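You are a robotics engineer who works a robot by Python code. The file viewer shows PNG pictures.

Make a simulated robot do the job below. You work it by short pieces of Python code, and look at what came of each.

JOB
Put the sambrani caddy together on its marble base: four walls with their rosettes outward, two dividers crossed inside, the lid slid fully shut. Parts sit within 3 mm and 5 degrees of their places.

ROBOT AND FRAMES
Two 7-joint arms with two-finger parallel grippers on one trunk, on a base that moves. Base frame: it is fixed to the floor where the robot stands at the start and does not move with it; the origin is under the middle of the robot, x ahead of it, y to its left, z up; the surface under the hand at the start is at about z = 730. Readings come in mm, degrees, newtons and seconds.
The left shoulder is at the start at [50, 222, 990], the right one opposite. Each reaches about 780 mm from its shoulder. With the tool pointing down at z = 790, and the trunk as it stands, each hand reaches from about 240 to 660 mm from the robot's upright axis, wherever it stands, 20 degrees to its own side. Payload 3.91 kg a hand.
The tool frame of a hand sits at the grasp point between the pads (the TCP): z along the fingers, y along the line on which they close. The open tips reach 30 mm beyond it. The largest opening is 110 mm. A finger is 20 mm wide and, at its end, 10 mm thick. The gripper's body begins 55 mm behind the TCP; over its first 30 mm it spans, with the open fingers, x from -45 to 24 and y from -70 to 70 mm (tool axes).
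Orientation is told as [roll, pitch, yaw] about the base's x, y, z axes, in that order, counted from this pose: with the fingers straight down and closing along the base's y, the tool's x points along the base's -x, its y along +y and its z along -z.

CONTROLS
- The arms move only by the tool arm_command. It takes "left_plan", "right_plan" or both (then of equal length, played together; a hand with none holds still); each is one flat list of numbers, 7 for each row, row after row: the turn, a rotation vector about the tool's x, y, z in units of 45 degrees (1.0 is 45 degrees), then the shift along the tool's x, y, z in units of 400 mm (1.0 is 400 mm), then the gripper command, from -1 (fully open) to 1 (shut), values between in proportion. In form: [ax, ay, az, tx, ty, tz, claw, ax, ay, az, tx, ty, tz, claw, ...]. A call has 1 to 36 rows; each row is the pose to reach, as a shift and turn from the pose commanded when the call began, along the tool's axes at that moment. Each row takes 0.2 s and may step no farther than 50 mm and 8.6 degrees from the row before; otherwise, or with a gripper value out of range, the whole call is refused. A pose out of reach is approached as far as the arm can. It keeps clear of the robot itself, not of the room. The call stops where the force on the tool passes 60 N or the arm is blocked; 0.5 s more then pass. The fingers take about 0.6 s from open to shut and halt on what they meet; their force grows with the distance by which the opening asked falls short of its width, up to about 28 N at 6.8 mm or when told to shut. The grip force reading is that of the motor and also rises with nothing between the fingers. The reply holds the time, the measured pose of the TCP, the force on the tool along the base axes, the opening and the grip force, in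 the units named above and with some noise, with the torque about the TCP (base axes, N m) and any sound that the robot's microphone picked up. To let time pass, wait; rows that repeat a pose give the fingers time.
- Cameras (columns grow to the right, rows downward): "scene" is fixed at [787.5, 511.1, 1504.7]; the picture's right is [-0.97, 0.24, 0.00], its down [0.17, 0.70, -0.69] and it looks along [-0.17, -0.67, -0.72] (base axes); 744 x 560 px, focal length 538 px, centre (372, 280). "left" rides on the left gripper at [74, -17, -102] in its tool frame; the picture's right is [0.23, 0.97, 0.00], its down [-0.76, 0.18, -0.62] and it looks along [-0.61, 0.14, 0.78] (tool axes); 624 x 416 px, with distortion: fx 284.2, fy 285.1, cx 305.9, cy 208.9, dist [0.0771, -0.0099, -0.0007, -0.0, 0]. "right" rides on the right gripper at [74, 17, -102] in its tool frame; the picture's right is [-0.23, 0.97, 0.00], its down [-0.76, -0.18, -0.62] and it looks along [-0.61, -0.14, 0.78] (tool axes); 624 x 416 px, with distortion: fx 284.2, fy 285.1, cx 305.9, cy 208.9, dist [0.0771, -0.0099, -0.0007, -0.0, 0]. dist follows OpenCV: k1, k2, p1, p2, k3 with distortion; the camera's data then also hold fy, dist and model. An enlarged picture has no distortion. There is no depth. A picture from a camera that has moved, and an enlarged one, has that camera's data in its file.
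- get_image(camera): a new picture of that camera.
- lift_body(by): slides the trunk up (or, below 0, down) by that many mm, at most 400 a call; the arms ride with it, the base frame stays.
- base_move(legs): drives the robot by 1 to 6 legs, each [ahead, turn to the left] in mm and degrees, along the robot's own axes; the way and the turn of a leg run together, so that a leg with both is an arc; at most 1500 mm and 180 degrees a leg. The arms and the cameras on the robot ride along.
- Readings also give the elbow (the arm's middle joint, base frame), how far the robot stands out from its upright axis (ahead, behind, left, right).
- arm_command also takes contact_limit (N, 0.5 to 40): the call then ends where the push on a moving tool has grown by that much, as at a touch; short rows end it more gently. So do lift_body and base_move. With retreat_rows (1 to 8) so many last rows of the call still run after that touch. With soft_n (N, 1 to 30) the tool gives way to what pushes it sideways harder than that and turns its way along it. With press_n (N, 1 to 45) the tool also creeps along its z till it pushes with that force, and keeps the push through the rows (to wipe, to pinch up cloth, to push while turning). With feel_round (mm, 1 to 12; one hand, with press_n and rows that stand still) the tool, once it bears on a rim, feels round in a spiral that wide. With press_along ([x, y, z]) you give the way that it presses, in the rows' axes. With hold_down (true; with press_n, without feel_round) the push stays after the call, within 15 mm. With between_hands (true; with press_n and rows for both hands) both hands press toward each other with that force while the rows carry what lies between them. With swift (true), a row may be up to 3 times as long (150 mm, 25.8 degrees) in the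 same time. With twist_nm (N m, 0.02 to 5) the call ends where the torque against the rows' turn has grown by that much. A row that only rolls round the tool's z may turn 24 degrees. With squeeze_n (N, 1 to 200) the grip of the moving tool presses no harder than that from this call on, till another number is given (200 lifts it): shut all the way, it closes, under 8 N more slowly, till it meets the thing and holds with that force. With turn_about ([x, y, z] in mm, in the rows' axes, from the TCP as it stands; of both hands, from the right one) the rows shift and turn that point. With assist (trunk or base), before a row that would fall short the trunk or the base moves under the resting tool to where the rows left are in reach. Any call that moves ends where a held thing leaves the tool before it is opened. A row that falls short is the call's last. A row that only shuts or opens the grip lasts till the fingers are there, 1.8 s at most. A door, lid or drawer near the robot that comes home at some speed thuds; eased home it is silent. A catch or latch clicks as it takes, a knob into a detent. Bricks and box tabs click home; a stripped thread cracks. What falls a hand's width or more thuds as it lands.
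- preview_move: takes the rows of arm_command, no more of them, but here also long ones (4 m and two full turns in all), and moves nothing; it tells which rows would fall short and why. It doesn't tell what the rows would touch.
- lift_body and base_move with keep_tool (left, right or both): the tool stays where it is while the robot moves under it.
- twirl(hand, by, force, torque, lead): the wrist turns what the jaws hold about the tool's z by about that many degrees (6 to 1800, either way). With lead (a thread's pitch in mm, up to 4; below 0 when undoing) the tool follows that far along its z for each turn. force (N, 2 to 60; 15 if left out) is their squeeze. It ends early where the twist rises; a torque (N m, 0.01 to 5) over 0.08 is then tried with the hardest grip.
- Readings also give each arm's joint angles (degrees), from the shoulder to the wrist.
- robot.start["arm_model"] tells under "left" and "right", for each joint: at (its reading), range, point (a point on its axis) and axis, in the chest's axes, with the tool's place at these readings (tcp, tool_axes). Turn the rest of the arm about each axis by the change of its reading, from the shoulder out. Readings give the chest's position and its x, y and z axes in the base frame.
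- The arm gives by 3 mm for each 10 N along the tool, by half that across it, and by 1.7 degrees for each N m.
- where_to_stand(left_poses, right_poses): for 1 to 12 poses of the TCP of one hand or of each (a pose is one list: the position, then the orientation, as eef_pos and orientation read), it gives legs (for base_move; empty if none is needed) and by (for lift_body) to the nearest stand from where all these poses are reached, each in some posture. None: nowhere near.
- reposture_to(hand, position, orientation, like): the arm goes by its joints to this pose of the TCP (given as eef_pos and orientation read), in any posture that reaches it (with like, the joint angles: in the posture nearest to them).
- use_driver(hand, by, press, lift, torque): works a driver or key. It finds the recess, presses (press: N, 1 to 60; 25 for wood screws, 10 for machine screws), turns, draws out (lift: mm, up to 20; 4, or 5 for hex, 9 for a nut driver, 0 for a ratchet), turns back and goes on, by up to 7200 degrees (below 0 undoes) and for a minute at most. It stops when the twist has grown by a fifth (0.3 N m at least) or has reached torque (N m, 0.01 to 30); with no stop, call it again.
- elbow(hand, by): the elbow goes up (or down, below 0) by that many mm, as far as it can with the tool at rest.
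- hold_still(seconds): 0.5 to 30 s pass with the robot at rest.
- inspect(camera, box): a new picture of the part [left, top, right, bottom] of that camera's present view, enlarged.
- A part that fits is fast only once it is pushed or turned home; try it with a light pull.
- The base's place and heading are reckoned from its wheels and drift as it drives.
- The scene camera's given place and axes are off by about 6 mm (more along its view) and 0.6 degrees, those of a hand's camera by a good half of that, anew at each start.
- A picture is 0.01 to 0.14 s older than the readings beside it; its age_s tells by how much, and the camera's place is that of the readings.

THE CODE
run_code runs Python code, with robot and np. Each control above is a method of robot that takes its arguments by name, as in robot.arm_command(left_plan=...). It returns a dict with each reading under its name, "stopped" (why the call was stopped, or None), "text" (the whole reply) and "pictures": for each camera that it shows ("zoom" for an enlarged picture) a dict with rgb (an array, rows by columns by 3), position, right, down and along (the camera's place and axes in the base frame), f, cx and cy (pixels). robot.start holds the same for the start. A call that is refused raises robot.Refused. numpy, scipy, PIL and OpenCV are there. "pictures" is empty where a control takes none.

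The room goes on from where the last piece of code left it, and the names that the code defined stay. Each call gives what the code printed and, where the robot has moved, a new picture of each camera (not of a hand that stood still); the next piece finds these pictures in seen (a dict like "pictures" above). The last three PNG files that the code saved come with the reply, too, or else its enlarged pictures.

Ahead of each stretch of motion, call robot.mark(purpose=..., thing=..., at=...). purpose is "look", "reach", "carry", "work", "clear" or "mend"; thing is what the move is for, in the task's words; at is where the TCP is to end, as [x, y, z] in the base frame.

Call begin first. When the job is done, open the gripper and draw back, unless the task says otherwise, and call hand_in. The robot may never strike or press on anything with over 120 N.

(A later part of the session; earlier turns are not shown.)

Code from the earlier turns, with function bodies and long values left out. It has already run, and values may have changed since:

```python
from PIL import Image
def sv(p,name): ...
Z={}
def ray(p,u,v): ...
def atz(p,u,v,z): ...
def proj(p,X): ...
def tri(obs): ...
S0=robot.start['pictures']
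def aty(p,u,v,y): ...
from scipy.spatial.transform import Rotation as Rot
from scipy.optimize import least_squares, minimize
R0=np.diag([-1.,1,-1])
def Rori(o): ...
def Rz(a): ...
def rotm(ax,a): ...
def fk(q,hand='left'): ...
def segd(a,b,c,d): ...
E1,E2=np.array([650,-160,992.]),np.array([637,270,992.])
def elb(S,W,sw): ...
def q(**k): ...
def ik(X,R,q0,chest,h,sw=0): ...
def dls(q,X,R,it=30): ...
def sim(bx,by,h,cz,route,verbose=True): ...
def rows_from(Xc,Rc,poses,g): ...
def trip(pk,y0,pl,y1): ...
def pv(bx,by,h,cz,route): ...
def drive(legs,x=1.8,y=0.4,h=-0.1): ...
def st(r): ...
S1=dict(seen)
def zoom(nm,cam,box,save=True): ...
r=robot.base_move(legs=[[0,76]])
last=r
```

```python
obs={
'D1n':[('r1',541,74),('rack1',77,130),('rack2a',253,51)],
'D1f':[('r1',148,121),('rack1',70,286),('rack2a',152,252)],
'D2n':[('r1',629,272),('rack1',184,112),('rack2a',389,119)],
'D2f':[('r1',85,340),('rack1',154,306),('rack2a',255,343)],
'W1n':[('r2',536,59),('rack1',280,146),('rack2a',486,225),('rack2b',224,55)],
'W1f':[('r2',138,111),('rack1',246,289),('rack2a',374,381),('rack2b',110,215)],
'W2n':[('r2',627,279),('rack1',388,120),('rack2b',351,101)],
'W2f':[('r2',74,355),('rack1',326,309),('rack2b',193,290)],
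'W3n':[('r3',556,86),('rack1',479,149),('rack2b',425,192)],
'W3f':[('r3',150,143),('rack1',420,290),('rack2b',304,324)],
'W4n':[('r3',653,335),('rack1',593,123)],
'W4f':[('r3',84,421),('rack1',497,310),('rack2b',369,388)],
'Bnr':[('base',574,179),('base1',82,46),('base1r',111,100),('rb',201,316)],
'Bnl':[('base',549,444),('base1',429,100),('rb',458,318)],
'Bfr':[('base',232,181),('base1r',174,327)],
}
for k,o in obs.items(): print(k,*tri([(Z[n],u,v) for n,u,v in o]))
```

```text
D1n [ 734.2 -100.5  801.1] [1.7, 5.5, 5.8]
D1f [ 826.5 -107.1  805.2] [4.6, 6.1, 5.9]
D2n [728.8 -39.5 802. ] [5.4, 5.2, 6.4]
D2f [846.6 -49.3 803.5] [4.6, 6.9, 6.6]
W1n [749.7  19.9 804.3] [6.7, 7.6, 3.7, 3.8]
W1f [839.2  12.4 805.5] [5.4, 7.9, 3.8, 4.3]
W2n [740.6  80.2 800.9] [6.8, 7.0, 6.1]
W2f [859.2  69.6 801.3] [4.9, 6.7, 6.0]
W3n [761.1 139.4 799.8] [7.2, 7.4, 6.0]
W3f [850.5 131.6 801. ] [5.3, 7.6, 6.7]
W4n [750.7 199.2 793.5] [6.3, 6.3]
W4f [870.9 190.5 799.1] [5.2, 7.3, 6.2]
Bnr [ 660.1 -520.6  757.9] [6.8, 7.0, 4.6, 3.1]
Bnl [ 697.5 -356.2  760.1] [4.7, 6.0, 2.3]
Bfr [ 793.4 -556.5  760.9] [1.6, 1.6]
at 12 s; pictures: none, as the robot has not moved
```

```python
np.set_printoptions(precision=2,suppress=True,linewidth=170)
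def camR(p):
    M=np.array([p['right'],p['down'],p['along']],float).T
    u,s,vt=np.linalg.svd(M);return u@vt
def T4(R,t):
    T=np.eye(4);T[:3,:3]=R;T[:3,3]=t;return T
def Tv(v): return T4(Rot.from_rotvec(v[3:6],degrees=True).as_matrix(),v[:3])
def camT(p): return T4(camR(p),p['position'])
inv=np.linalg.inv
def ap(T,X): return np.asarray(X,float)@T[:3,:3].T+T[:3,3]
def pj(p,Xc): return np.c_[p['cx']+p['f']*Xc[:,0]/Xc[:,2],p['cy']+p['f']*Xc[:,1]/Xc[:,2]]
CP=dict(a=50.,b=65.,g=7.2,pi=6.,ox=9.6,oy=7.,H=50.,ry=1.,hr=7.5,lx=10.,ly=12.,tl=3.,sx=2.5,sy=1.,mx=72.,my=85.,mt=12.)
def caddy(c):
    B=[];a,b,g=c['a'],c['b'],c['g'];H=c['H'];X=a+g/2+c['ox'];Y=b+g/2+c['oy'];xi=a-g/2-c['pi'];yi=b-g/2-c['pi']
    B.append((-c['mx'],c['mx'],-c['my'],c['my'],-c['mt'],0,0))
    for sx in(-1,1):
        for sy in(-1,1):
            L=[(xi,a-g/2,yi,b-g/2,0,H,1),(a-g/2,X,b-g/2,Y,0,H,1),(a+g/2,X,yi,b-g/2,0,H,1),(xi,a-g/2,b+g/2,Y,0,H,1),
               (xi,X,b+g/2+c['ry'],Y,H,H+c['hr'],2),(X-c['lx'],X,Y-c['ly'],Y,H+c['hr'],H+c['hr']+c['tl'],2)]
            if sx>0:L.append((X-c['sx'],X,yi+c['sy'],b+g/2+c['ry'],H,H+c['hr'],2))
            for x0,x1,y0,y1,z0,z1,m in L: B.append((*sorted((sx*x0,sx*x1)),*sorted((sy*y0,sy*y1)),z0,z1,m))
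    return np.array(B,float)
def cpt(c,sx,sy,kx,ky,kz):
    a,b,g=c['a'],c['b'],c['g'];X=a+g/2+c['ox'];Y=b+g/2+c['oy']
    xs=dict(i=a-g/2-c['pi'],gi=a-g/2,go=a+g/2,o=X,l=X-c['lx'],m=c['mx']);ys=dict(i=b-g/2-c['pi'],gi=b-g/2,go=b+g/2,o=Y,r=b+g/2+c['ry'],l=Y-c['ly'],m=c['my'])
    zs={'0':0,'H':c['H'],'r':c['H']+c['hr'],'t':c['H']+c['hr']+c['tl'],'m':-c['mt']}
    return [sx*xs[kx],sy*ys[ky],zs[kz]]
CO=[('p12',1,-1,'o i 0',227,481),('p12',1,-1,'go i 0',284,481),('p12',1,-1,'gi i 0',328,480),('p12',1,-1,'i i 0',365,479),('p12',1,-1,'o i H',180,233),('p12',1,-1,'go i H',238,232),('p12',1,-1,'gi i H',283,231),('p12',1,-1,'i i H',322,230),('p12',1,-1,'i o r',331,119),('p12',1,-1,'i r r',326,141),('p12',1,-1,'o o t',186,104),('p12',1,-1,'l l t',228,153),
('p13',-1,-1,'o i 0',465,471),('p13',-1,-1,'go i 0',409,472),('p13',-1,-1,'gi i 0',366,473),('p13',-1,-1,'i i 0',329,473),('p13',-1,-1,'o i H',440,221),('p13',-1,-1,'go i H',381,222),('p13',-1,-1,'gi i H',337,223),('p13',-1,-1,'i i H',299,224),('p13',-1,-1,'i o r',303,113),('p13',-1,-1,'o o t',441,96),('p13',-1,-1,'l l t',386,145),
('p14',-1,1,'o o 0',629,408),('p14',-1,1,'i o 0',531,409),('p14',-1,1,'i o H',508,241),('p14',-1,1,'o o H',609,239),('p14',1,1,'o o H',40,247),('p14',1,1,'i o H',143,245),('p14',1,-1,'o i 0',155,65),('p14',-1,-1,'o i 0',667,58),('p14',-1,1,'m m 0',666,433),('p14',-1,1,'m m m',668,474),('p13',-1,-1,'m m 0',526,374),
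('base1',-1,-1,'o i 0',145,71),('base1',-1,-1,'i i 0',161,121),('base1',-1,-1,'i i H',94,141),('base1',-1,-1,'o o t',7,86),('base1',-1,1,'o o 0',414,116),('base1',-1,1,'i o 0',420,160),('base1',-1,1,'i i H',337,181),('base1',-1,1,'i o r',374,191),('base1',1,-1,'o i 0',225,306),('base1',1,-1,'i i 0',212,271),('base1',1,-1,'i o r',108,304),('base1',1,1,'i o 0',444,305),('base1',1,1,'o o t',410,383),('base1',-1,-1,'m m 0',81,45),
('L_nr',-1,-1,'o i 0',302,159),('L_nr',-1,-1,'go i 0',319,210),('L_nr',-1,-1,'gi i 0',333,251),('L_nr',-1,-1,'i i 0',344,283),('L_nr',-1,-1,'o i H',113,204),('L_nr',-1,-1,'go i H',136,261),('L_nr',-1,-1,'gi i H',154,304),('L_nr',-1,-1,'i i H',168,339),
('L_fr',1,-1,'i i H',276,201),('L_fr',1,-1,'gi i H',286,228),('L_fr',1,-1,'go i H',301,260),('L_fr',1,-1,'o i 0',450,209),('L_fr',1,-1,'i i 0',417,117),('L_fr',1,-1,'i o r',150,201),
('base1r',-1,-1,'o o 0',133,114),('base1r',-1,-1,'o i 0',176,102),('base1r',-1,-1,'i i H',201,201),('base1r',-1,-1,'i o r',158,222),('base1r',1,-1,'i o 0',177,284),('base1r',1,-1,'i i 0',215,274),('base1r',1,-1,'o o t',202,392),('base1r',1,1,'i i 0',440,221),('base1r',1,1,'i i H',472,283)]
grp=lambda n:0 if n[0]=='p' or n=='base' else 2 if n=='base1r' else 1
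keys=[k for k in CP if k not in('sx','sy')]
def unp(v):
    c=dict(CP);c.update(zip(keys,v[22:]));return T4(Rz(v[3]),v[:3]),v[4:22].reshape(3,6),c
def res(v):
    Tc,dc,c=unp(v);o=[]
    for n,sx,sy,s,u,w in CO:
        o+=list(pj(Z[n],ap(inv(camT(Z[n])@Tv(dc[grp(n)]))@Tc,[cpt(c,sx,sy,*s.split())]))[0]-[u,w])
    return np.r_[o,(dc/np.array([[6,6,10,.6,.6,.6],[3,3,4,.35,.35,.35],[3,3,4,.35,.35,.35]])).ravel()]
s=least_squares(res,np.r_[745,-460,750,-13,np.zeros(18),[CP[k] for k in keys]],loss='soft_l1')
Tc0,dc0,c=unp(s.x);print(s.x[:4],dc0,{k:round(float(x),2) for k,x in c.items()},np.abs(s.fun).max(),s.fun.std());CP=c
```

```text
[ 755.49 -459.83  747.51  -13.65] [[-5.12  4.34 -0.68 -0.4  -0.35  0.47]
 [-1.76 -0.12 -2.54 -0.15  0.29  0.1 ]
 [ 0.84 -0.71 -0.3   0.19  0.07 -0.19]] {'a': 50.69, 'b': 65.91, 'g': 7.24, 'pi': 6.15, 'ox': 9.27, 'oy': 6.79, 'H': 49.34, 'ry': 0.69, 'hr': 7.34, 'lx': 8.3, 'ly': 13.53, 'tl': 2.98, 'sx': 2.5, 'sy': 1.0, 'mx': 71.95, 'my': 83.25, 'mt': 14.24} 5.7109981775864185 0.8325427636962986
at 12 s; pictures: none, as the robot has not moved
```

```python
from scipy.ndimage import map_coordinates, gaussian_filter
EI=[]
for ax in range(3):
    o=[i for i in range(3) if i!=ax]
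    for s0 in(0,1):
        for s1 in(0,1):
            A=np.zeros(3);A[o[0]]=s0;A[o[1]]=s1;Bq=A.copy();Bq[ax]=1;EI.append((A,Bq))
def cast(objs,Tcam,p,uv):
    D=np.c_[(uv[:,0]-p['cx'])/p['f'],(uv[:,1]-p['cy'])/p['f'],np.ones(len(uv))]
    best=np.full(len(uv),1e9);idn=np.full(len(uv),-1)
    for T,B in objs:
        M=inv(T)@Tcam;o=M[:3,3];d=D@M[:3,:3].T;d[np.abs(d)<1e-9]=1e-9
        for b in B:
            t0=(b[0:6:2]-o)/d;t1=(b[1:6:2]-o)/d;tn=np.minimum(t0,t1);tf=np.maximum(t0,t1).min(1);a=tn.argmax(1);tn=tn.max(1)
            h=(tn<=tf)&(tn>0)&(tn<best-1e-6);best[h]=tn[h];idn[h]=int(b[6])*3+a[h]
    return best,idn
def bpts(objs,oi,bi,fr):
    X=np.zeros((len(oi),3))
    for k in np.unique(oi):
        m=oi==k;T,B=objs[k];b=B[bi[m]];X[m]=ap(T,b[:,0:6:2]+fr[m]*(b[:,1:6:2]-b[:,0:6:2]))
    return X
def samples(objs,Tcam,p,step=8,skip=(0,9)):
    h,w=p['rgb'].shape[:2];Ti=inv(Tcam);O=[];Bi=[];F=[];N=[]
    for k,(T,B) in enumerate(objs):
        for j,b in enumerate(B):
            if b[6] in skip: continue
            lo=b[0:6:2];sz=b[1:6:2]-lo
            for A,Bq in EI:
                c=ap(Ti@T,[lo+A*sz,lo+Bq*sz])
                if c[:,2].min()<15:continue
                u=pj(p,c);L=np.linalg.norm(u[1]-u[0])
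                if L<10 or u[:,0].max()<0 or u[:,0].min()>w or u[:,1].max()<0 or u[:,1].min()>h:continue
                n=min(int((L-8)/step)+1,400);t=np.linspace(4/L,1-4/L,n) if n>1 else np.array([.5])
                d=(u[1]-u[0])/L
                O+=[k]*n;Bi+=[j]*n;F+=list(A+(Bq-A)*t[:,None]);N+=[(-d[1],d[0])]*n
    if not O: return None
    O,Bi,F,N=map(np.array,(O,Bi,F,N));c=ap(Ti,bpts(objs,O,Bi,F));uv=pj(p,c)
    m=(uv[:,0]>5)&(uv[:,0]<w-6)&(uv[:,1]>5)&(uv[:,1]<h-6)
    O,Bi,F,N,c,uv=[x[m] for x in(O,Bi,F,N,c,uv)]
    if not len(O): return None
    d1,i1=cast(objs,Tcam,p,uv+0.05*N);d2,i2=cast(objs,Tcam,p,uv-0.05*N)
    m=(np.minimum(d1,d2)>c[:,2]-0.25)&((i1!=i2)|(np.abs(d1-d2)>3))
    return [x[m] for x in(O,Bi,F,N,uv)]
def match(p,uv,N,rng,thr=1.6):
    if 'sm' not in p: p['sm']=gaussian_filter(np.sqrt(p['rgb'].astype(float)+4)*16,(0.9,0.9,0))
    s=np.arange(-rng-1,rng+1.01,0.5);Tn=np.c_[N[:,1],-N[:,0]];pr=0
    for t in(-2,-1,0,1,2):
        Q=uv[:,None]+s[None,:,None]*N[:,None]+t*Tn[:,None]-PO
        pr=pr+np.stack([map_coordinates(p['sm'][:,:,ch],[Q[...,1],Q[...,0]],order=1,mode='nearest') for ch in range(3)],-1)/5
    g=np.linalg.norm(pr[:,2:]-pr[:,:-2],axis=2);s=s[1:-1]
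    pk=np.zeros_like(g,bool);pk[:,1:-1]=(g[:,1:-1]>=g[:,:-2])&(g[:,1:-1]>=g[:,2:])
    sc=np.where(pk&(g>thr),np.sqrt(g)*np.exp(-0.5*(s/(0.7*rng))**2),0);j=np.clip(sc.argmax(1),1,len(s)-2);i=np.arange(len(j))
    a,b,c=g[i,j-1],g[i,j],g[i,j+1]
    return s[j]+0.25*np.clip((a-c)/(a-2*b+c-1e-9),-1,1),sc.max(1)>0
PO=0.5
def efit(v0,scene,names,prior,rngs=(8,4,2.5),step=8,skip=(0,9),verbose=True,sig=2.0):
    v=np.array(v0,float)
    for rng in rngs:
        dat=[]
        for n,(objs,Tcam) in zip(names,scene(v,names)):
            S=samples(objs,Tcam,Z[n],step,skip)
            if S is None or not len(S[0]): dat.append(None);continue
            off,ok=match(Z[n],S[4],S[3],rng);S[4]=S[4]+off[:,None]*S[3];dat.append([x[ok] for x in S]+[len(ok)])
        def f(v,sep=False):
            o=[]
            for n,(objs,Tcam),S in zip(names,scene(v,names),dat):
                o.append(np.zeros(0) if S is None else ((pj(Z[n],ap(inv(Tcam),bpts(objs,*S[:3])))-S[4])*S[3]).sum(1))
            if sep:return o
            e=np.concatenate(o);k=max(0.7,rng/4)
            return np.r_[np.sign(e)*k*np.sqrt(np.log1p((e/k)**2))/sig,prior(v)]
        sol=least_squares(f,v,max_nfev=12);v=sol.x
    if verbose: print({n:(len(e),S[5],round(float(np.median(np.abs(e))),2)) for n,e,S in zip(names,f(v,True),dat) if len(e)})
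    efit.sd=np.sqrt(np.diag(np.linalg.pinv(sol.jac.T@sol.jac)))
    return v
def overlay(items,fn,cols=2,skip=(9,)):
    ims=[]
    for n,(objs,Tcam) in items:
        im=Z[n]['rgb'].copy();im=(255*(im/255.)**0.65).astype(np.uint8);S=samples(objs,Tcam,Z[n],4,skip)
        if S is not None:
            for u,v in S[4]-PO: im[int(round(v)),int(round(u))]=(0,255,255)
        ims.append(im)
    H=max(i.shape[0] for i in ims);W=max(i.shape[1] for i in ims);rows=-(-len(ims)//cols);out=np.zeros((H*rows,W*min(cols,len(ims)),3),np.uint8)
    for k,i in enumerate(ims): out[k//cols*H:k//cols*H+i.shape[0],k%cols*W:k%cols*W+i.shape[1]]=i
    Image.fromarray(out).save(fn)
keys=list(CP)
def sc(v,names):
    Tc,dc,c=unp(v);o=[(Tc,caddy(c))];return [(o,camT(Z[n])@Tv(dc[grp(n)])) for n in names]
v0=np.r_[s.x[:22],[CP[k] for k in keys]];vp=v0.copy()
names=['p12','p13','p14','L_nr','L_nl','L_fr','L_fl','base1r']
v=efit(v0,sc,names,lambda v:np.r_[(v[4:22].reshape(3,6)/np.array([[6,6,10,.6,.6,.6],[3,3,4,.35,.35,.35],[3,3,4,.35,.35,.35]])).ravel(),(v-vp)[22:]/2],rngs=(5,3,2))
Tc0,dc0,CP=unp(v);print(v[:4],dc0,{k:round(float(x),2) for k,x in CP.items()})
nn=['p12','p14','L_nl','L_fr'];overlay(list(zip(nn,sc(v,nn))),'ov.png')
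# rack, with these camera corrections
def cp(p,d):
    T=camT(p)@Tv(d);return dict(p,position=T[:3,3],right=T[:3,0],down=T[:3,1],along=T[:3,2])
g2=lambda n:0 if n in('r1','r2','r3','base') else 1 if n in('rack1','base1') else 2
RK={}
for k,o in obs.items():
    RK[k],e=tri([(cp(Z[n],dc0[g2(n)]),u,v) for n,u,v in o]);print(k,RK[k],e)
for k in ('D1','D2','W1','W2','W3','W4'):
    d=RK[k+'f']-RK[k+'n'];print(k,(RK[k+'f']+RK[k+'n'])/2,np.linalg.norm(d),np.degrees(np.arctan2(d[1],d[0])))
def atplane(p,u,v,X,n):
    o,d=ray(p,u,v);return o+d*((X-o)@n)/(d@n)
pp=cp(Z['L_w4'],dc0[1]);n=Rz(-5)@[0,1,0];Xp=atz(pp,438,97,RK['W4n'][2])
for uv in [(438,97),(288,394),(323,239),(345,236),(303,243)]: print(atplane(pp,*uv,Xp,n))
```

```text
{'p12': (402, 419, 0.39), 'p13': (362, 376, 0.38), 'p14': (452, 503, 0.25), 'L_nr': (306, 317, 0.35), 'L_nl': (218, 218, 0.37), 'L_fr': (308, 321, 0.4), 'L_fl': (236, 240, 0.27), 'base1r': (267, 345, 0.3)}
[ 756.81 -459.9   747.32  -13.56] [[-4.23  4.63 -1.19 -0.39 -0.44  0.42]
 [-2.2   0.3  -2.69 -0.2   0.42  0.06]
 [ 1.15 -1.14 -0.22  0.08  0.07 -0.02]] {'a': 50.77, 'b': 65.75, 'g': 6.92, 'pi': 6.36, 'ox': 9.44, 'oy': 7.35, 'H': 49.47, 'ry': 1.22, 'hr': 7.33, 'lx': 8.25, 'ly': 13.54, 'tl': 2.98, 'sx': 2.32, 'sy': 2.08, 'mx': 71.95, 'my': 83.25, 'mt': 14.24}
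D1n [ 740.35 -100.05  785.44] [5.7, 4.7, 6.2]
D1f [ 835.69 -106.72  789.85] [1.3, 4.2, 4.9]
D2n [734.46 -36.91 788.4 ] [2.4, 3.9, 4.1]
D2f [855.68 -46.73 790.35] [1.4, 4.8, 5.6]
W1n [754.4   24.15 792.  ] [2.4, 5.1, 3.4, 3.2]
W1f [846.43  16.71 793.18] [2.3, 5.4, 3.4, 3.4]
W2n [745.98  85.6  790.87] [1.6, 4.0, 4.8]
W2f [867.27  75.23 791.57] [1.9, 4.1, 5.2]
W3n [766.55 145.8  791.24] [1.3, 3.9, 4.6]
W3f [857.73 138.14 792.67] [2.0, 4.6, 5.7]
W4n [758.25 206.47 788.54] [0.0, 0.0]
W4f [878.02 197.8  792.16] [2.3, 4.0, 5.3]
Bnr [ 667.44 -523.31  746.62] [0.4, 1.0, 2.3, 2.5]
Bnl [ 706.11 -357.84  748.72] [0.5, 0.8, 0.4]
Bfr [ 806.38 -558.41  746.67] [0.5, 0.5]
D1 [ 788.02 -103.39  787.64] 95.67510058085008 -4.003381929212668
D2 [795.07 -41.82 789.37] 121.63684802540999 -4.629134672283159
W1 [800.41  20.43 792.59] 92.3433529775287 -4.61829481762776
W2 [806.62  80.42 791.22] 121.73414894763181 -4.890970676376559
W3 [812.14 141.97 791.96] 91.5111645531448 -4.79711152050181
W4 [818.14 202.13 790.35] 120.14108975688269 -4.143321148685181
[757.85 203.39 788.54]
[880.04 192.7  789.14]
[818.41 198.09 765.48]
[813.49 198.52 776.84]
[823.56 197.64 754.96]
at 12 s; pictures: ov.png
```

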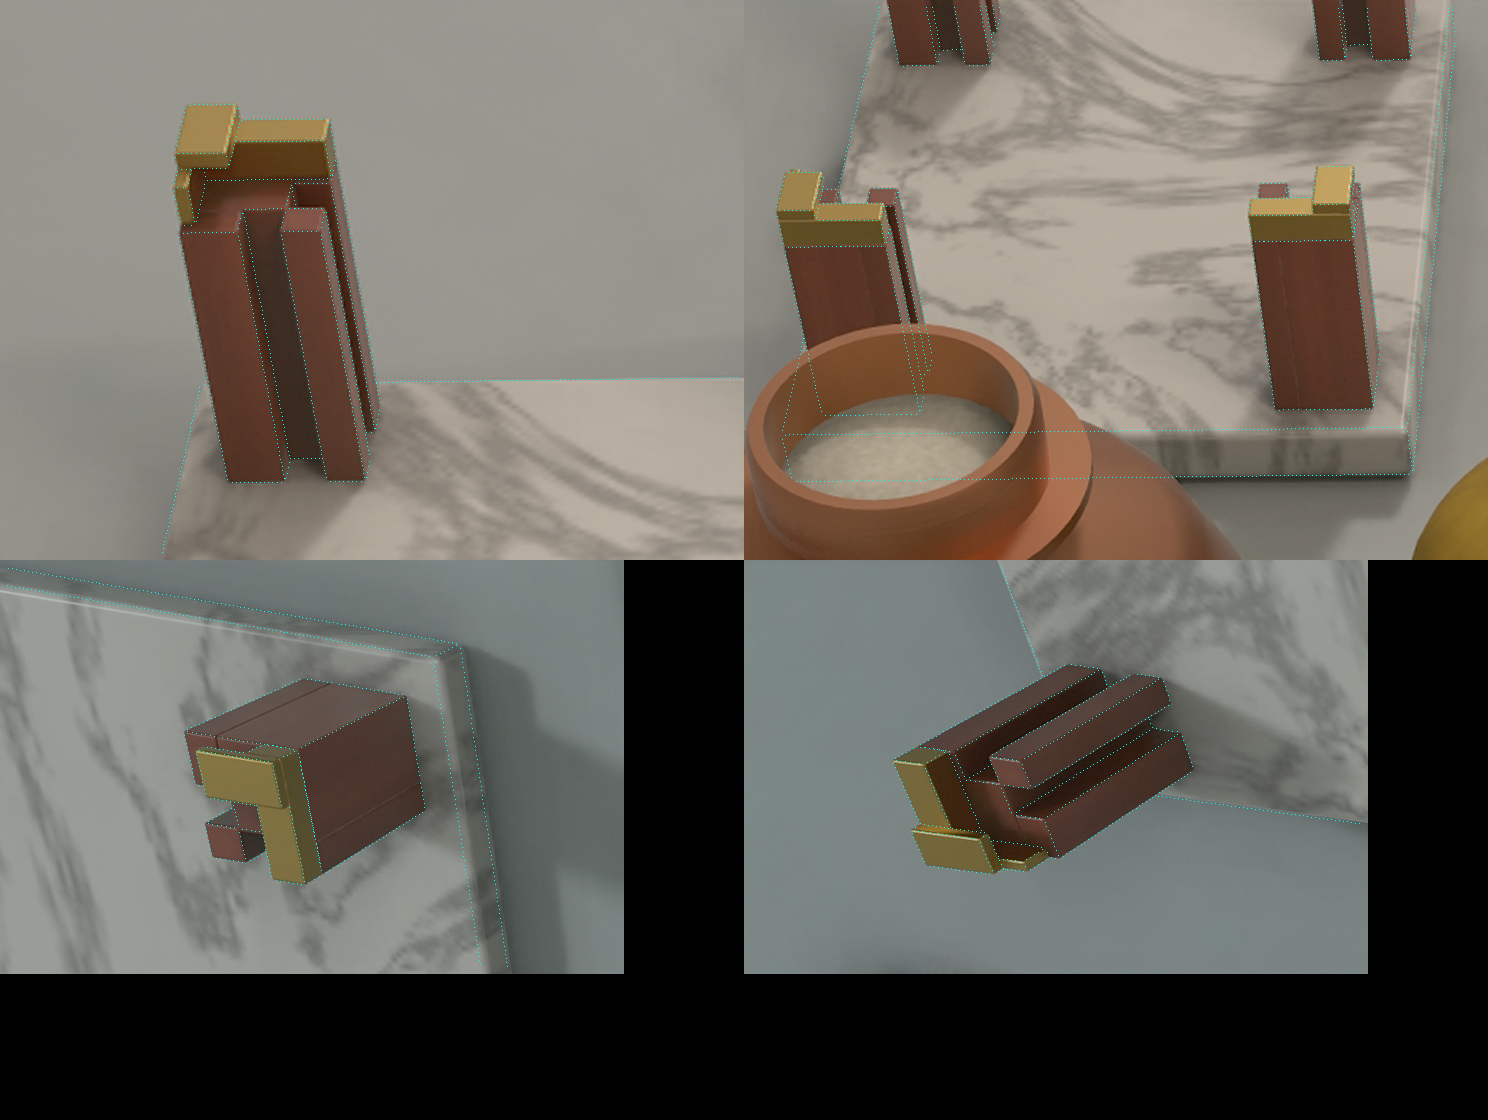

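```python
from scipy.interpolate import PchipInterpolator
def ori(R): return Rot.from_matrix(R@R0.T).as_euler('xyz',degrees=True)
def meas(n=12):
    rs=[robot.get_image(camera='right') for _ in range(n)]
    ps=[r['pictures']['right'] for r in rs]
    P=np.array([p['position'] for p in ps]);Rm=Rot.from_matrix([camR(p) for p in ps])
    meas.rs=rs;meas.sd=(P.std(0),(Rm*Rm.mean().inv()).as_rotvec(degrees=True).std(0))
    return T4(Rm.mean().as_matrix(),P.mean(0))
Tcam2=meas();print(Tcam2,meas.sd);print(meas.rs[0]['text']);print(meas.rs[-1]['text'])
def plan(wps,v=40.,w=7.5,g=None,ease=True):
    """wps: [x,y,z,roll,pitch,yaw] from the commanded pose; smooth rows"""
    W=np.array([CMD]+[list(x) for x in wps],float)
    d=np.maximum(np.linalg.norm(np.diff(W[:,:3],axis=0),axis=1)/v,np.linalg.norm(np.diff(W[:,3:],axis=0),axis=1)/w)+1e-6
    s=np.r_[0,np.cumsum(d)];F=PchipInterpolator(s,W)(np.linspace(0,s[-1],600))
    d=np.maximum(np.linalg.norm(np.diff(F[:,:3],axis=0),axis=1)/v,np.linalg.norm(np.diff(F[:,3:],axis=0),axis=1)/w)+1e-12;s=np.r_[0,np.cumsum(d)]
    n=1
    while True:
        sp=np.minimum(1,np.minimum(np.arange(1,n+1),np.arange(n,0,-1))*0.45) if ease else np.ones(n)
        if sp.sum()>=s[-1]:break
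        n+=1
    u=np.cumsum(sp)/sp.sum()*s[-1]
    return np.array([np.interp(u,s,F[:,i]) for i in range(6)]).T
def torows(P,g): return rows_from(CMD[:3],Rori(CMD[3:]),[(p[:3],Rori(p[3:])) for p in P],g)
gw=lambda mm:1-2*mm/110
def prev(wps,**k):
    P=plan(wps,**k)
    if len(P)>36:P=P[np.linspace(0,len(P)-1,36).astype(int)]
    return robot.preview_move(right_plan=torows(P,G))['text']
def go(wps,g=None,v=40.,w=7.5,hold=0,show=True,**kw):
    global CMD,G,last
    P=plan(wps,v,w);P=np.r_[P,np.repeat(P[-1:],hold,0)];g=G if g is None else g
    rows=torows(P,g);t=robot.preview_move(right_plan=rows)['text']
    if 'every row' not in t: raise RuntimeError(t)
    r=robot.arm_command(right_plan=rows,**kw);G=g;last=r
    if r['stopped']:
        o=np.array(r['right_orientation']);o[2]+=360*round((P[-1,5]-o[2])/360);CMD=np.r_[r['right_eef_pos'],o];print(r['text'].split('\n')[-1])
    else: CMD=P[-1].copy()
    if show: st(r);print('   cmd',CMD,len(P))
    return r
CMD=np.array([715.4,-65.5,1110.2,0.1,0.05,400.5]);G=-1
print(prev([[788,0,1055,0,0,362],[800,20,930,0,0,355],[800,20,809,0,0,355]]))
```

```text
[[  -0.46    0.69    0.55  648.8 ]
 [   0.89    0.36    0.29  -99.2 ]
 [   0.      0.62   -0.78 1210.5 ]
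 [   0.      0.      0.      1.  ]] (array([0., 0., 0.]), array([0., 0., 0.]))
taken
taken
every row is in reach
at 12 s; pictures: scene
```

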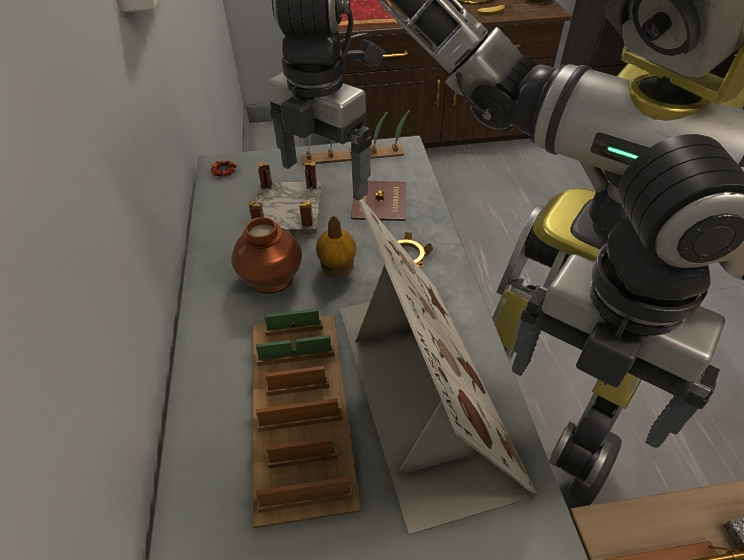

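```python
LOG=[]
def log(r):
    p=r['pictures']['right'] if 'right' in r.get('pictures',{}) else robot.get_image(camera='right')['pictures']['right']
    Tt=T4(Rori(r['right_orientation']),r['right_eef_pos']);M=inv(Tt)@camT(p);Mc=inv(T4(Rori(CMD[3:]),CMD[:3]))@camT(p)
    LOG.append((CMD.copy(),Tt,camT(p),r['right_joint angles']))
    print('cam in tcp',M[:3,3],Rot.from_matrix(M[:3,:3]).as_rotvec(degrees=True),'in cmd',Mc[:3,3],Rot.from_matrix(Mc[:3,:3]).as_rotvec(degrees=True))
def clr(r):
    ch=np.array(r['chest position']);A=np.array(r['chest axes']);pts=fk(r['right_joint angles'],'right')[2]@A+ch
    print('easel clearance (axis): upper %d fore %d'%(segd(pts[1],pts[3],E1,E2),segd(pts[3],pts[5],E1,E2)))
E1,E2=np.array([660,-140,1000.]),np.array([647,290,1000.])
log(last)
zoom('A0','right',[235,40,345,160],False);zoom('A1','right',[305,90,415,200],False)
robot.mark(purpose='reach',thing='first short wall',at=[800,20,809])
r=go([[788,0,1055,0,0,362],[800,20,930,0,0,355]],g=gw(32));log(r);clr(r)
```

```text
cam in tcp [  72.7    17.98 -100.11] [-27.48 -34.82  98.62] in cmd [  72.62   17.8  -100.21] [-27.51 -34.7   98.67]
stop: None
   t 14.3
   right_eef_pos [799.3, 21.6, 927.8]
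   right_orientation [0.1, -0.1, -5.0]
   right_ft_force [0.0, 0.3, 0.4]
   right_moment [0.01, 0.02, 0.03]
   right_gripper_width 32.2
   right_grip_force 0.2
   right_joint angles [-52.2, 139.3, 33.8, 86.6, -57.7, 65.8, -109.8]
   right_elbow [669.1, -217.8, 1223.4]
   chest position [220.8, -62.3, 1096.2]
   robot x, y, heading [226.1, -61.7, 40.7]
   cmd [800.  20. 930.   0.   0. 355.] 10
cam in tcp [  73.22   16.44 -101.7 ] [-27.46 -34.43  98.69] in cmd [ 74.23  17.8  -99.4 ] [-27.62 -34.41  98.71]
easel clearance (axis): upper 209 fore 182
at 14 s; pictures: scene, right, 204_zoom.png, 205_zoom.png
```

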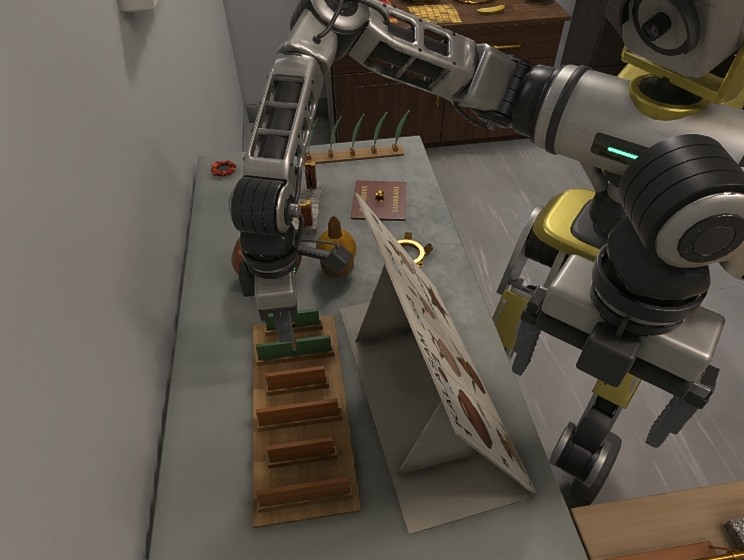

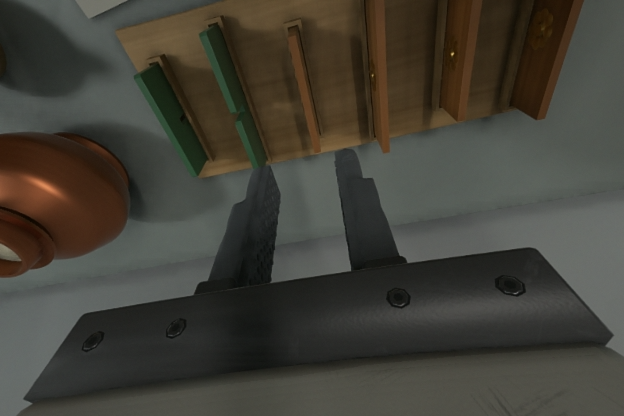

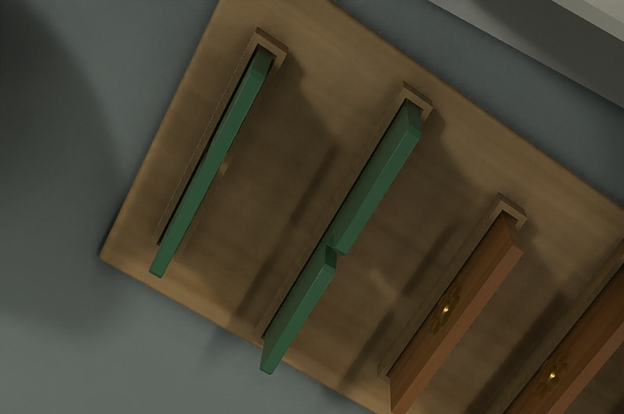

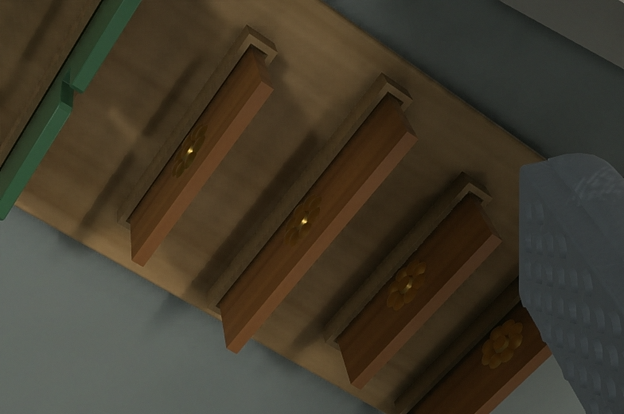

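```python
zoom('B0','right',[110,10,290,185],False);zoom('B1','right',[240,10,410,165],False);zoom('B2','right',[350,0,600,165],False);zoom('Bf','right',[215,135,405,285])
pb=seen['right']
for k,uv in [('W1n',(293,37)),('W1f',(317,153)),('W2f',(386,152)),('W3f',(463,121)),('W4f',(540,119)),('D1n',(137,76)),('D2n',(202,34))]:
    n,u,w=obs[k][-1];print(k,*tri([(Z[n],u,w),(pb,*uv)]))
PN=['D1','D2','W1','W2','W3','W4']
RP=dict(pitch=61.,Ls=93.,Ll=123.,t=6.,h=49.,hd=47.,hh=14.,cl=1.,ce=2.,wt=3.,Lds=93.,Ldl=123.)
def plate(L,t,h,m=3): return np.array([[-L/2,L/2,-t/2,t/2,0,h,m]],float)
def pdim(c,i):
    return [c['Lds'],c['Ldl'],c['Ls'],c['Ll'],c['Ls'],c['Ll']][i],c['t'],c['hd'] if i<2 else c['h']
def pbox(c,i):
    L,t,h=pdim(c,i)
    if i>1:return plate(L,t,h)
    n=3.6
    return np.array([[-L/2,-n,-t/2,t/2,0,h,3],[n,L/2,-t/2,t/2,0,h,3],[-n,n,-t/2,t/2,*((h/2,h) if i==0 else (0,h/2)),3]],float)
def rack(Tr,c,dp,present=range(6)):
    o=[];B=[]
    for i in range(6):
        L,t,h=pdim(c,i);y=(i-2)*c['pitch'];a=L/2+c['ce'];b=t/2+c['cl'];w=c['wt']
        B+=[(-a-w,a+w,y-b-w,y-b,0,c['hh'],4),(-a-w,a+w,y+b,y+b+w,0,c['hh'],4),(-a-w,-a,y-b,y+b,0,c['hh'],4),(a,a+w,y-b,y+b,0,c['hh'],4)]
        if i in present:o.append((Tr@Tv([dp[i,0],y+dp[i,1],0,dp[i,2],0,dp[i,3]]),pbox(c,i)))
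    return o+[(Tr,np.array(B,float))]
rk=list(RP)
def unr(v): return T4(Rz(v[3]),v[:3]),v[4:28].reshape(4,6),v[28:52].reshape(6,4),dict(zip(rk,v[52:]))
gr=lambda n:0 if n in('r1','r2','r3') else 1 if n in('rack1','L_w4') else 2 if n[0]=='A' or n.startswith('rack2') else 3
def scr(v,names):
    Tr,dc,dp,c=unr(v);o=rack(Tr,c,dp);return [(o,camT(Z[n])@Tv(dc[gr(n)])) for n in names]
SG=np.array([[10,10,12,.8,.8,.8],[8,8,8,.8,.8,.8],[3,3,4,.35,.35,.35],[3,3,4,.35,.35,.35]])
vr0=np.r_[800,20,742,-5,np.zeros(48),[RP[k] for k in rk]]
def prr(v):
    Tr,dc,dp,c=unr(v);return np.r_[(dc/SG).ravel(),(dc[2]-dc[3])/[1,1,1,.15,.15,.15],(dp/[1,.5,1,.3]).ravel(),(v-vr0)[52:]/2]
obs2={k:list(o) for k,o in obs.items()}
for k,uv in [('W1n',(293,37)),('W1f',(317,153)),('W2f',(386,152)),('W3f',(463,121)),('W4f',(540,119)),('D1n',(137,76)),('D2n',(202,34))]:
    obs2[k].append(('B1',*proj(Z['B1'],atz(pb,*uv,790))[0]))
def r0(v):
    Tr,dc,dp,c=unr(v);o=[];ob=rack(Tr,c,dp)
    for k,ol in obs2.items():
        i=PN.index(k[:2]);L,t,h=pdim(c,i);X=ap(ob[i][0],[[L/2*(1 if k[2]=='f' else -1),0,h]])
        for n,u,w in ol:o+=list(pj(Z[n],ap(inv(camT(Z[n])@Tv(dc[gr(n)])),X))[0]-[u,w])
    return np.r_[np.array(o)/2,prr(v)]
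vr=least_squares(r0,vr0).x;print(vr[:4])
nr=['r1','r2','r3','L_w4','A0','A1','B0','B1','B2']
vr=efit(vr,scr,nr,prr,rngs=(6,4,2.5),step=12)
Tr,dc,dp,RP=unr(vr);print(vr[:4],efit.sd[:4],dc,dp,{k:round(float(x),2) for k,x in RP.items()},sep='\n')
nn=['r2','A1','B0','B1'];overlay(list(zip(nn,scr(vr,nn))),'ov.png')
```

```text
W1n [756.29  26.12 792.92] [1.0, 1.0]
W1f [844.5   17.37 800.69] [0.2, 0.2]
W2f [862.49  75.32 801.52] [0.4, 0.4]
W3f [850.31 133.93 809.15] [0.2, 0.2]
W4f [864.82 184.73 815.32] [1.3, 1.3]
D1n [742.96 -95.87 789.13] [3.7, 3.7]
D2n [736.36 -34.11 792.63] [0.5, 0.5]
Traceback (most recent call last):
  File "code22", line 41, in <module>
    vr=least_squares(r0,vr0).x;print(vr[:4])
       ~~~~~~~~~~~~~^^^^^^^^
  File "code22", line 38, in r0
    i=PN.index(k[:2]);L,t,h=pdim(c,i);X=ap(ob[i][0],[[L/2*(1 if k[2]=='f' else -1),0,h]])
ValueError: 'Bn' is not in list
at 14 s; pictures: Bf.png
```

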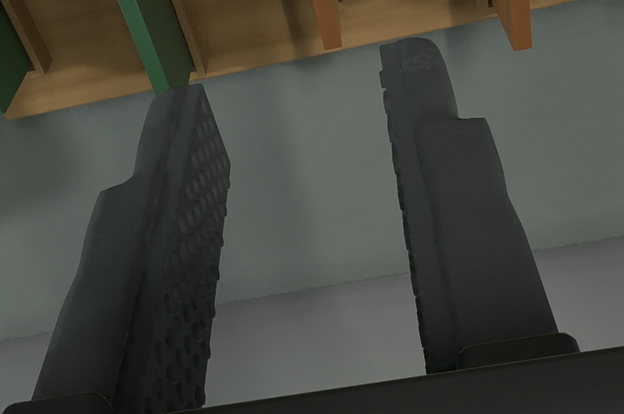

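```python
obs2={k:o for k,o in obs2.items() if k[0]!='B'}
vr=least_squares(r0,vr0).x;print(vr[:4])
nr=['r1','r2','r3','L_w4','A0','A1','B0','B1','B2']
vr=efit(vr,scr,nr,prr,rngs=(6,4,2.5),step=12)
Tr,dc,dp,RP=unr(vr);print(vr[:4],efit.sd[:4],dc,dp,{k:round(float(x),2) for k,x in RP.items()},sep='\n')
nn=['r2','A1','B0','B1'];overlay(list(zip(nn,scr(vr,nn))),'ov.png')
```

```text
[800.11  20.29 739.65  -5.03]
{'r1': (557, 590, 0.32), 'r2': (534, 554, 0.23), 'r3': (425, 522, 0.15), 'L_w4': (424, 434, 0.18), 'A0': (394, 436, 0.36), 'A1': (511, 566, 0.27), 'B0': (385, 436, 0.48), 'B1': (406, 490, 0.31), 'B2': (405, 433, 0.18)}
[800.17  22.74 741.94  -4.99]
[1.43 1.42 2.79 0.22]
[[ 0.65  3.53 -4.79 -0.53 -0.59  0.2 ]
 [ 1.01 -0.23 -2.66 -0.1   0.9   0.08]
 [ 0.   -2.64 -2.53 -0.06 -0.05  0.14]
 [ 0.72 -1.86 -3.25 -0.12 -0.09  0.06]]
[[ 0.09 -0.28  0.87 -0.02]
 [ 0.1  -0.18  0.78  0.  ]
 [ 0.19 -0.21  0.37  0.  ]
 [ 0.19 -0.11  0.23 -0.01]
 [ 0.12  0.    0.06  0.02]
 [ 0.15  0.13 -0.1  -0.01]]
{'pitch': 61.35, 'Ls': 92.7, 'Ll': 122.53, 't': 6.04, 'h': 50.89, 'hd': 48.46, 'hh': 16.03, 'cl': 1.47, 'ce': 2.75, 'wt': 1.53, 'Lds': 93.42, 'Ldl': 123.22}
at 14 s; pictures: ov.png
```

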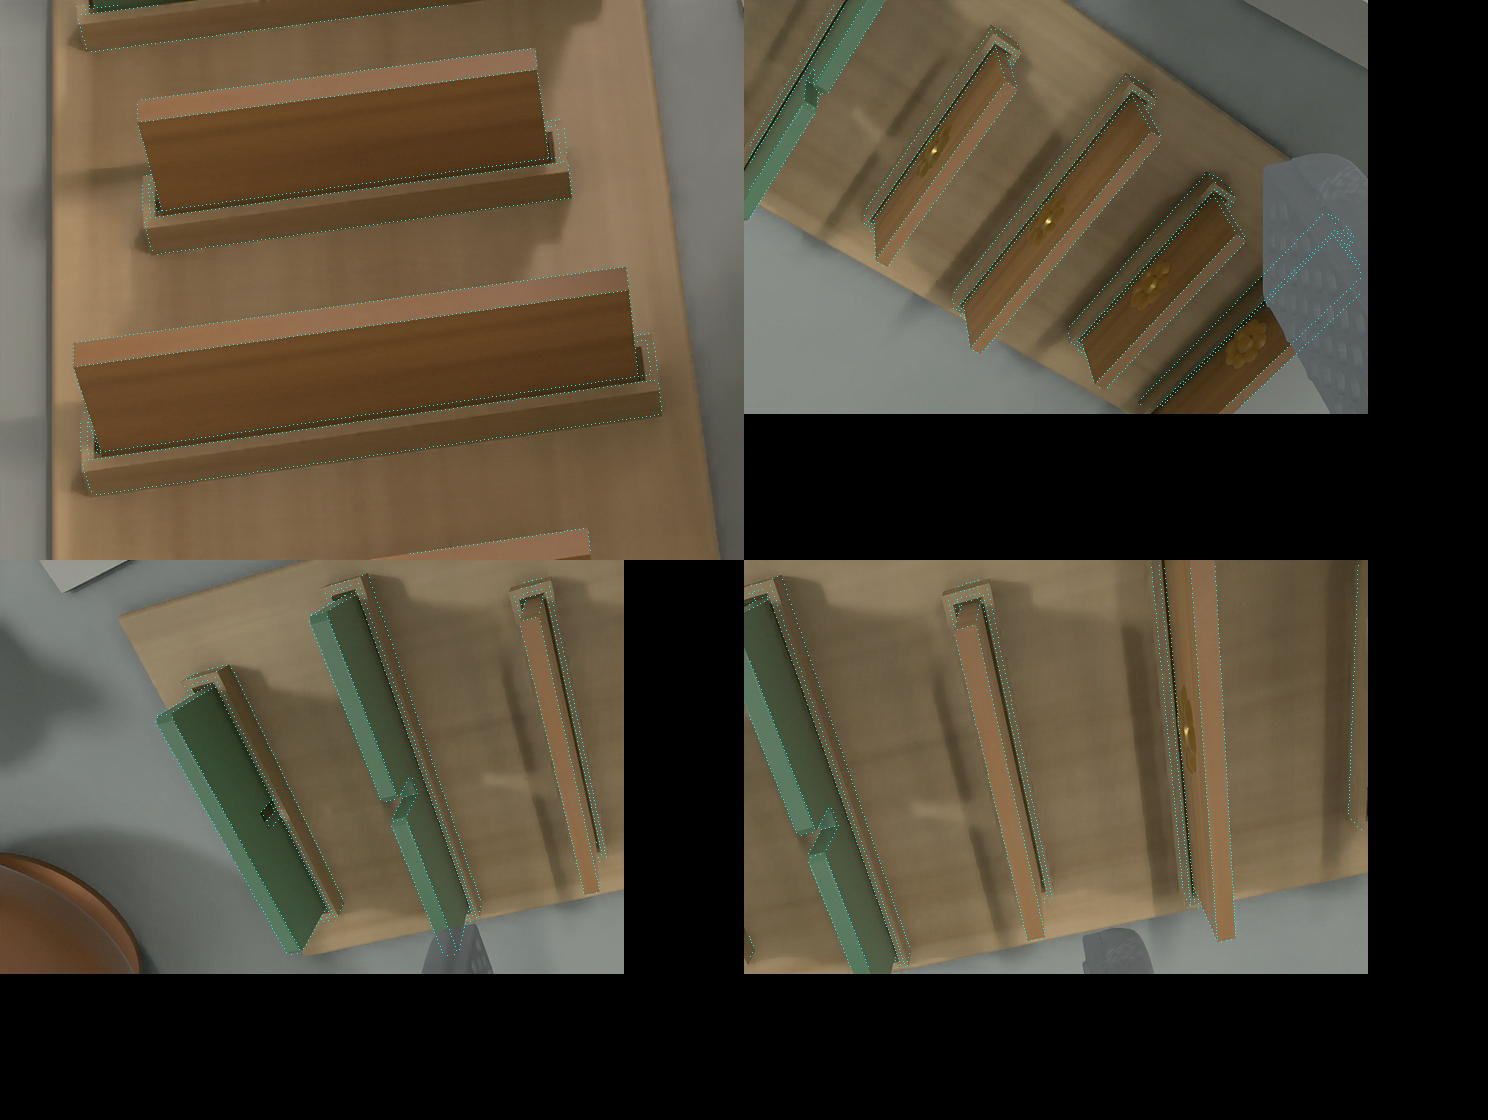

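```python
print({k:np.round(np.array(S0['right'][k]),4).tolist() for k in('right','down','along')})
Rn=Rot.from_matrix([ (inv(l[1])@l[2])[:3,:3] for l in LOG]+[Rori(robot.start['right_orientation']).T@camR(S0['right']),Rori([0,0,-17.8]).T@camR(S1['right'])]).mean()
print(Rn.as_rotvec(degrees=True),np.round(Rn.as_matrix().T,4).tolist())
HE0=T4(Rn.as_matrix(),[74,17,-102])
def tc(p,HE,sh=(0,0,0)): return dict(p,position=HE[:3,3]-np.array(sh),right=HE[:3,0],down=HE[:3,1],along=HE[:3,2])
for nm,sg,a,b in [('L tip near',-1,('rb',98,87),(201,84)),('L tip far',-1,('rb',140,164),(231,166)),('R tip near',1,('rack2b',446,129),(379,46)),('R step',1,('rr',427,214),(485,118))]:
    print(nm,*tri([(tc(Z[a[0]],HE0,(0,sg*55,0)),*a[1:]),(tc(Z['Bf'],HE0,(0,sg*16.1,0)),*b)]))
zoom('Bf1','right',[220,155,324,224]);zoom('Bf2','right',[305,140,409,209]);
im=Image.fromarray((255*(Z['rb']['rgb'][60:260,0:200]/255.)**.6).astype(np.uint8)).resize((800,800),Image.BICUBIC);im.save('rbz.png')
```

```text
{'right': [0.2271, 0.9739, 0.0005], 'down': [0.762, -0.1779, 0.6228], 'along': [0.6065, -0.141, -0.7824]}
[-27.45 -34.58  98.7 ] [[-0.2266, 0.974, 0.0001], [-0.7611, -0.177, -0.6241], [-0.6078, -0.1414, 0.7814]]
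L tip near [ 5.27 -2.03 27.43] [0.2, 0.2]
L tip far [-13.19  -1.56  26.4 ] [0.1, 0.1]
R tip near [ 6.08 -0.49 26.83] [0.1, 0.1]
R step [ 6.65 13.09 -3.18] [0.1, 0.1]
at 14 s; pictures: Bf1.png, Bf2.png, rbz.png
```

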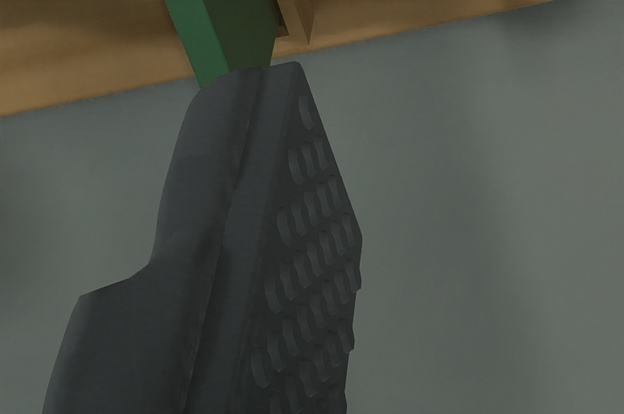

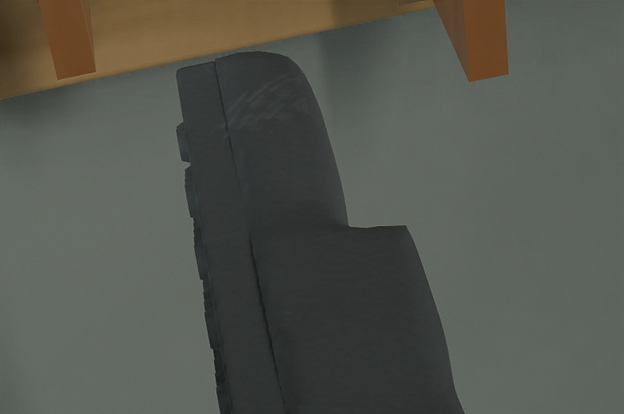

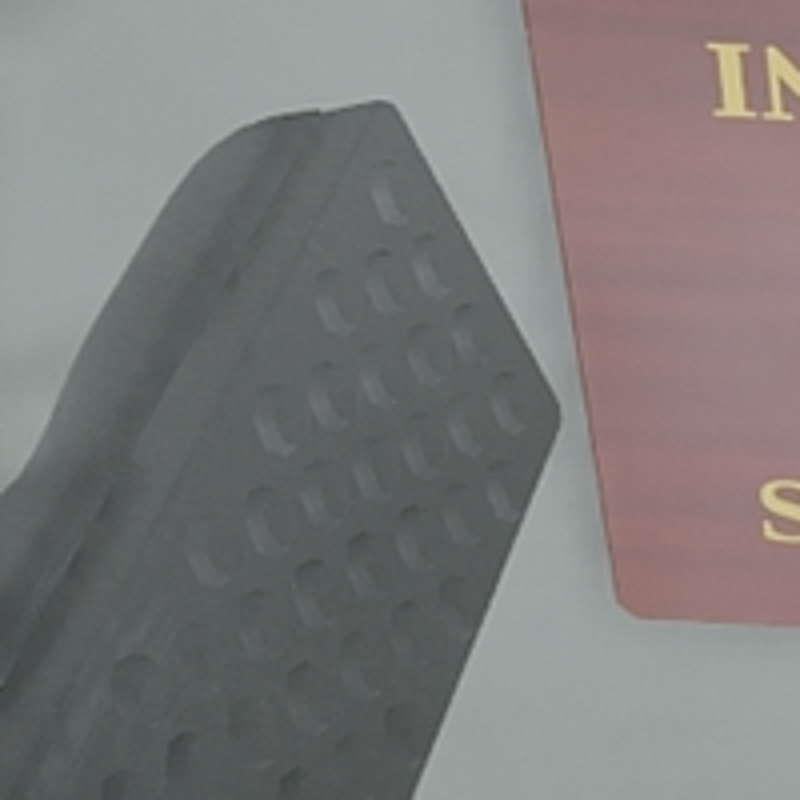

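```python
Pfc=ap(inv(HE0),[-3.7,-1.26,27.])
def HEf(h): return T4(Rot.from_rotvec(h[3:],degrees=True).as_matrix()@HE0[:3,:3],HE0[:3,3]+h[:3])
def heprior(h): return np.r_[h/[3,3,4,.35,.35,.35],(ap(HEf(h),Pfc)-[0,0,29.7])/[.8,.25,1]]
def toolT(k):
    _,Tt,Tc,_=LOG[k];T2=Tc@inv(HE0)
    return T4(Rot.from_matrix([Tt[:3,:3],T2[:3,:3]]).mean().as_matrix(),(Tt[:3,3]+T2[:3,3])/2)
SV=np.array([.7,.7,.7,.08,.08,.08])
def scr(v,names):
    Tr,dc,dp,c=unr(v);o=rack(Tr,c,dp);HE=HEf(v[-6:])
    return [(o,camT(Z[n])@Tv(dc[gr(n)]) if gr(n)<2 else toolT(gr(n)-2)@Tv(dc[gr(n)])@HE) for n in names]
def prr(v):
    Tr,dc,dp,c=unr(v);return np.r_[(dc[:2]/SG[:2]).ravel(),(dc[2:]/SV).ravel(),(dp/[1,.3,.5,.3]).ravel(),(v[52:-6]-vr0[52:])/2,heprior(v[-6:])]
RP.update(cl=.6,wt=3,ce=1.3,h=49.3,hd=47,hh=14.5);vr0[52:]=[RP[k] for k in rk]
vr=least_squares(r0,np.r_[vr0,3.7,1.3,2.7,0,0,0]).x;vr[52:-6]=vr0[52:]
vr=efit(vr,scr,nr,prr,rngs=(6,4,3,2.5),step=12)
Tr,dc,dp,RP=unr(vr);print(vr[:4],efit.sd[:4],dc,dp,{k:round(float(x),2) for k,x in RP.items()},vr[-6:],sep='\n')
nn=['r2','A1','B0','B1'];overlay(list(zip(nn,scr(vr,nn))),'ov.png')
he=vr[-6:].copy()
for i,(T,B) in enumerate(rack(Tr,RP,dp)[:6]): print(PN[i],ap(T,[0,0,pdim(RP,i)[2]]))
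```

```text
{'r1': (553, 587, 0.32), 'r2': (530, 549, 0.21), 'r3': (429, 523, 0.17), 'L_w4': (421, 434, 0.17), 'A0': (386, 427, 0.41), 'A1': (476, 562, 0.3), 'B0': (338, 427, 0.55), 'B1': (384, 481, 0.38), 'B2': (394, 439, 0.21)}
[803.33  22.32 736.5   -5.13]
[0.98 0.65 1.8  0.26]
[[-3.63  6.96 -5.99 -0.51 -0.45  0.3 ]
 [ 0.92 -0.34 -0.09 -0.14  0.72  0.16]
 [-0.37 -0.4   0.17  0.02 -0.03  0.03]
 [ 0.56 -0.03 -0.18 -0.01  0.02 -0.02]]
[[-0.04 -0.34  0.75 -0.02]
 [ 0.01 -0.24  0.68  0.02]
 [ 0.11 -0.2   0.32  0.01]
 [ 0.17 -0.1   0.17 -0.01]
 [ 0.11 -0.01  0.02  0.02]
 [ 0.19  0.08 -0.15 -0.02]]
{'pitch': 61.67, 'Ls': 93.18, 'Ll': 123.16, 't': 6.07, 'h': 51.41, 'hd': 48.93, 'hh': 16.1, 'cl': 1.37, 'ce': 2.8, 'wt': 1.51, 'Lds': 93.96, 'Ldl': 123.85}
[ 3.84  1.64  2.67  0.06 -0.1   0.23]
D1 [ 792.17 -101.48  785.42]
D2 [797.75 -39.91 785.42]
W1 [803.4   21.83 787.91]
W2 [809.    83.47 787.91]
W3 [814.48 145.13 787.91]
W4 [820.1  206.78 787.91]
at 14 s; pictures: ov.png
```

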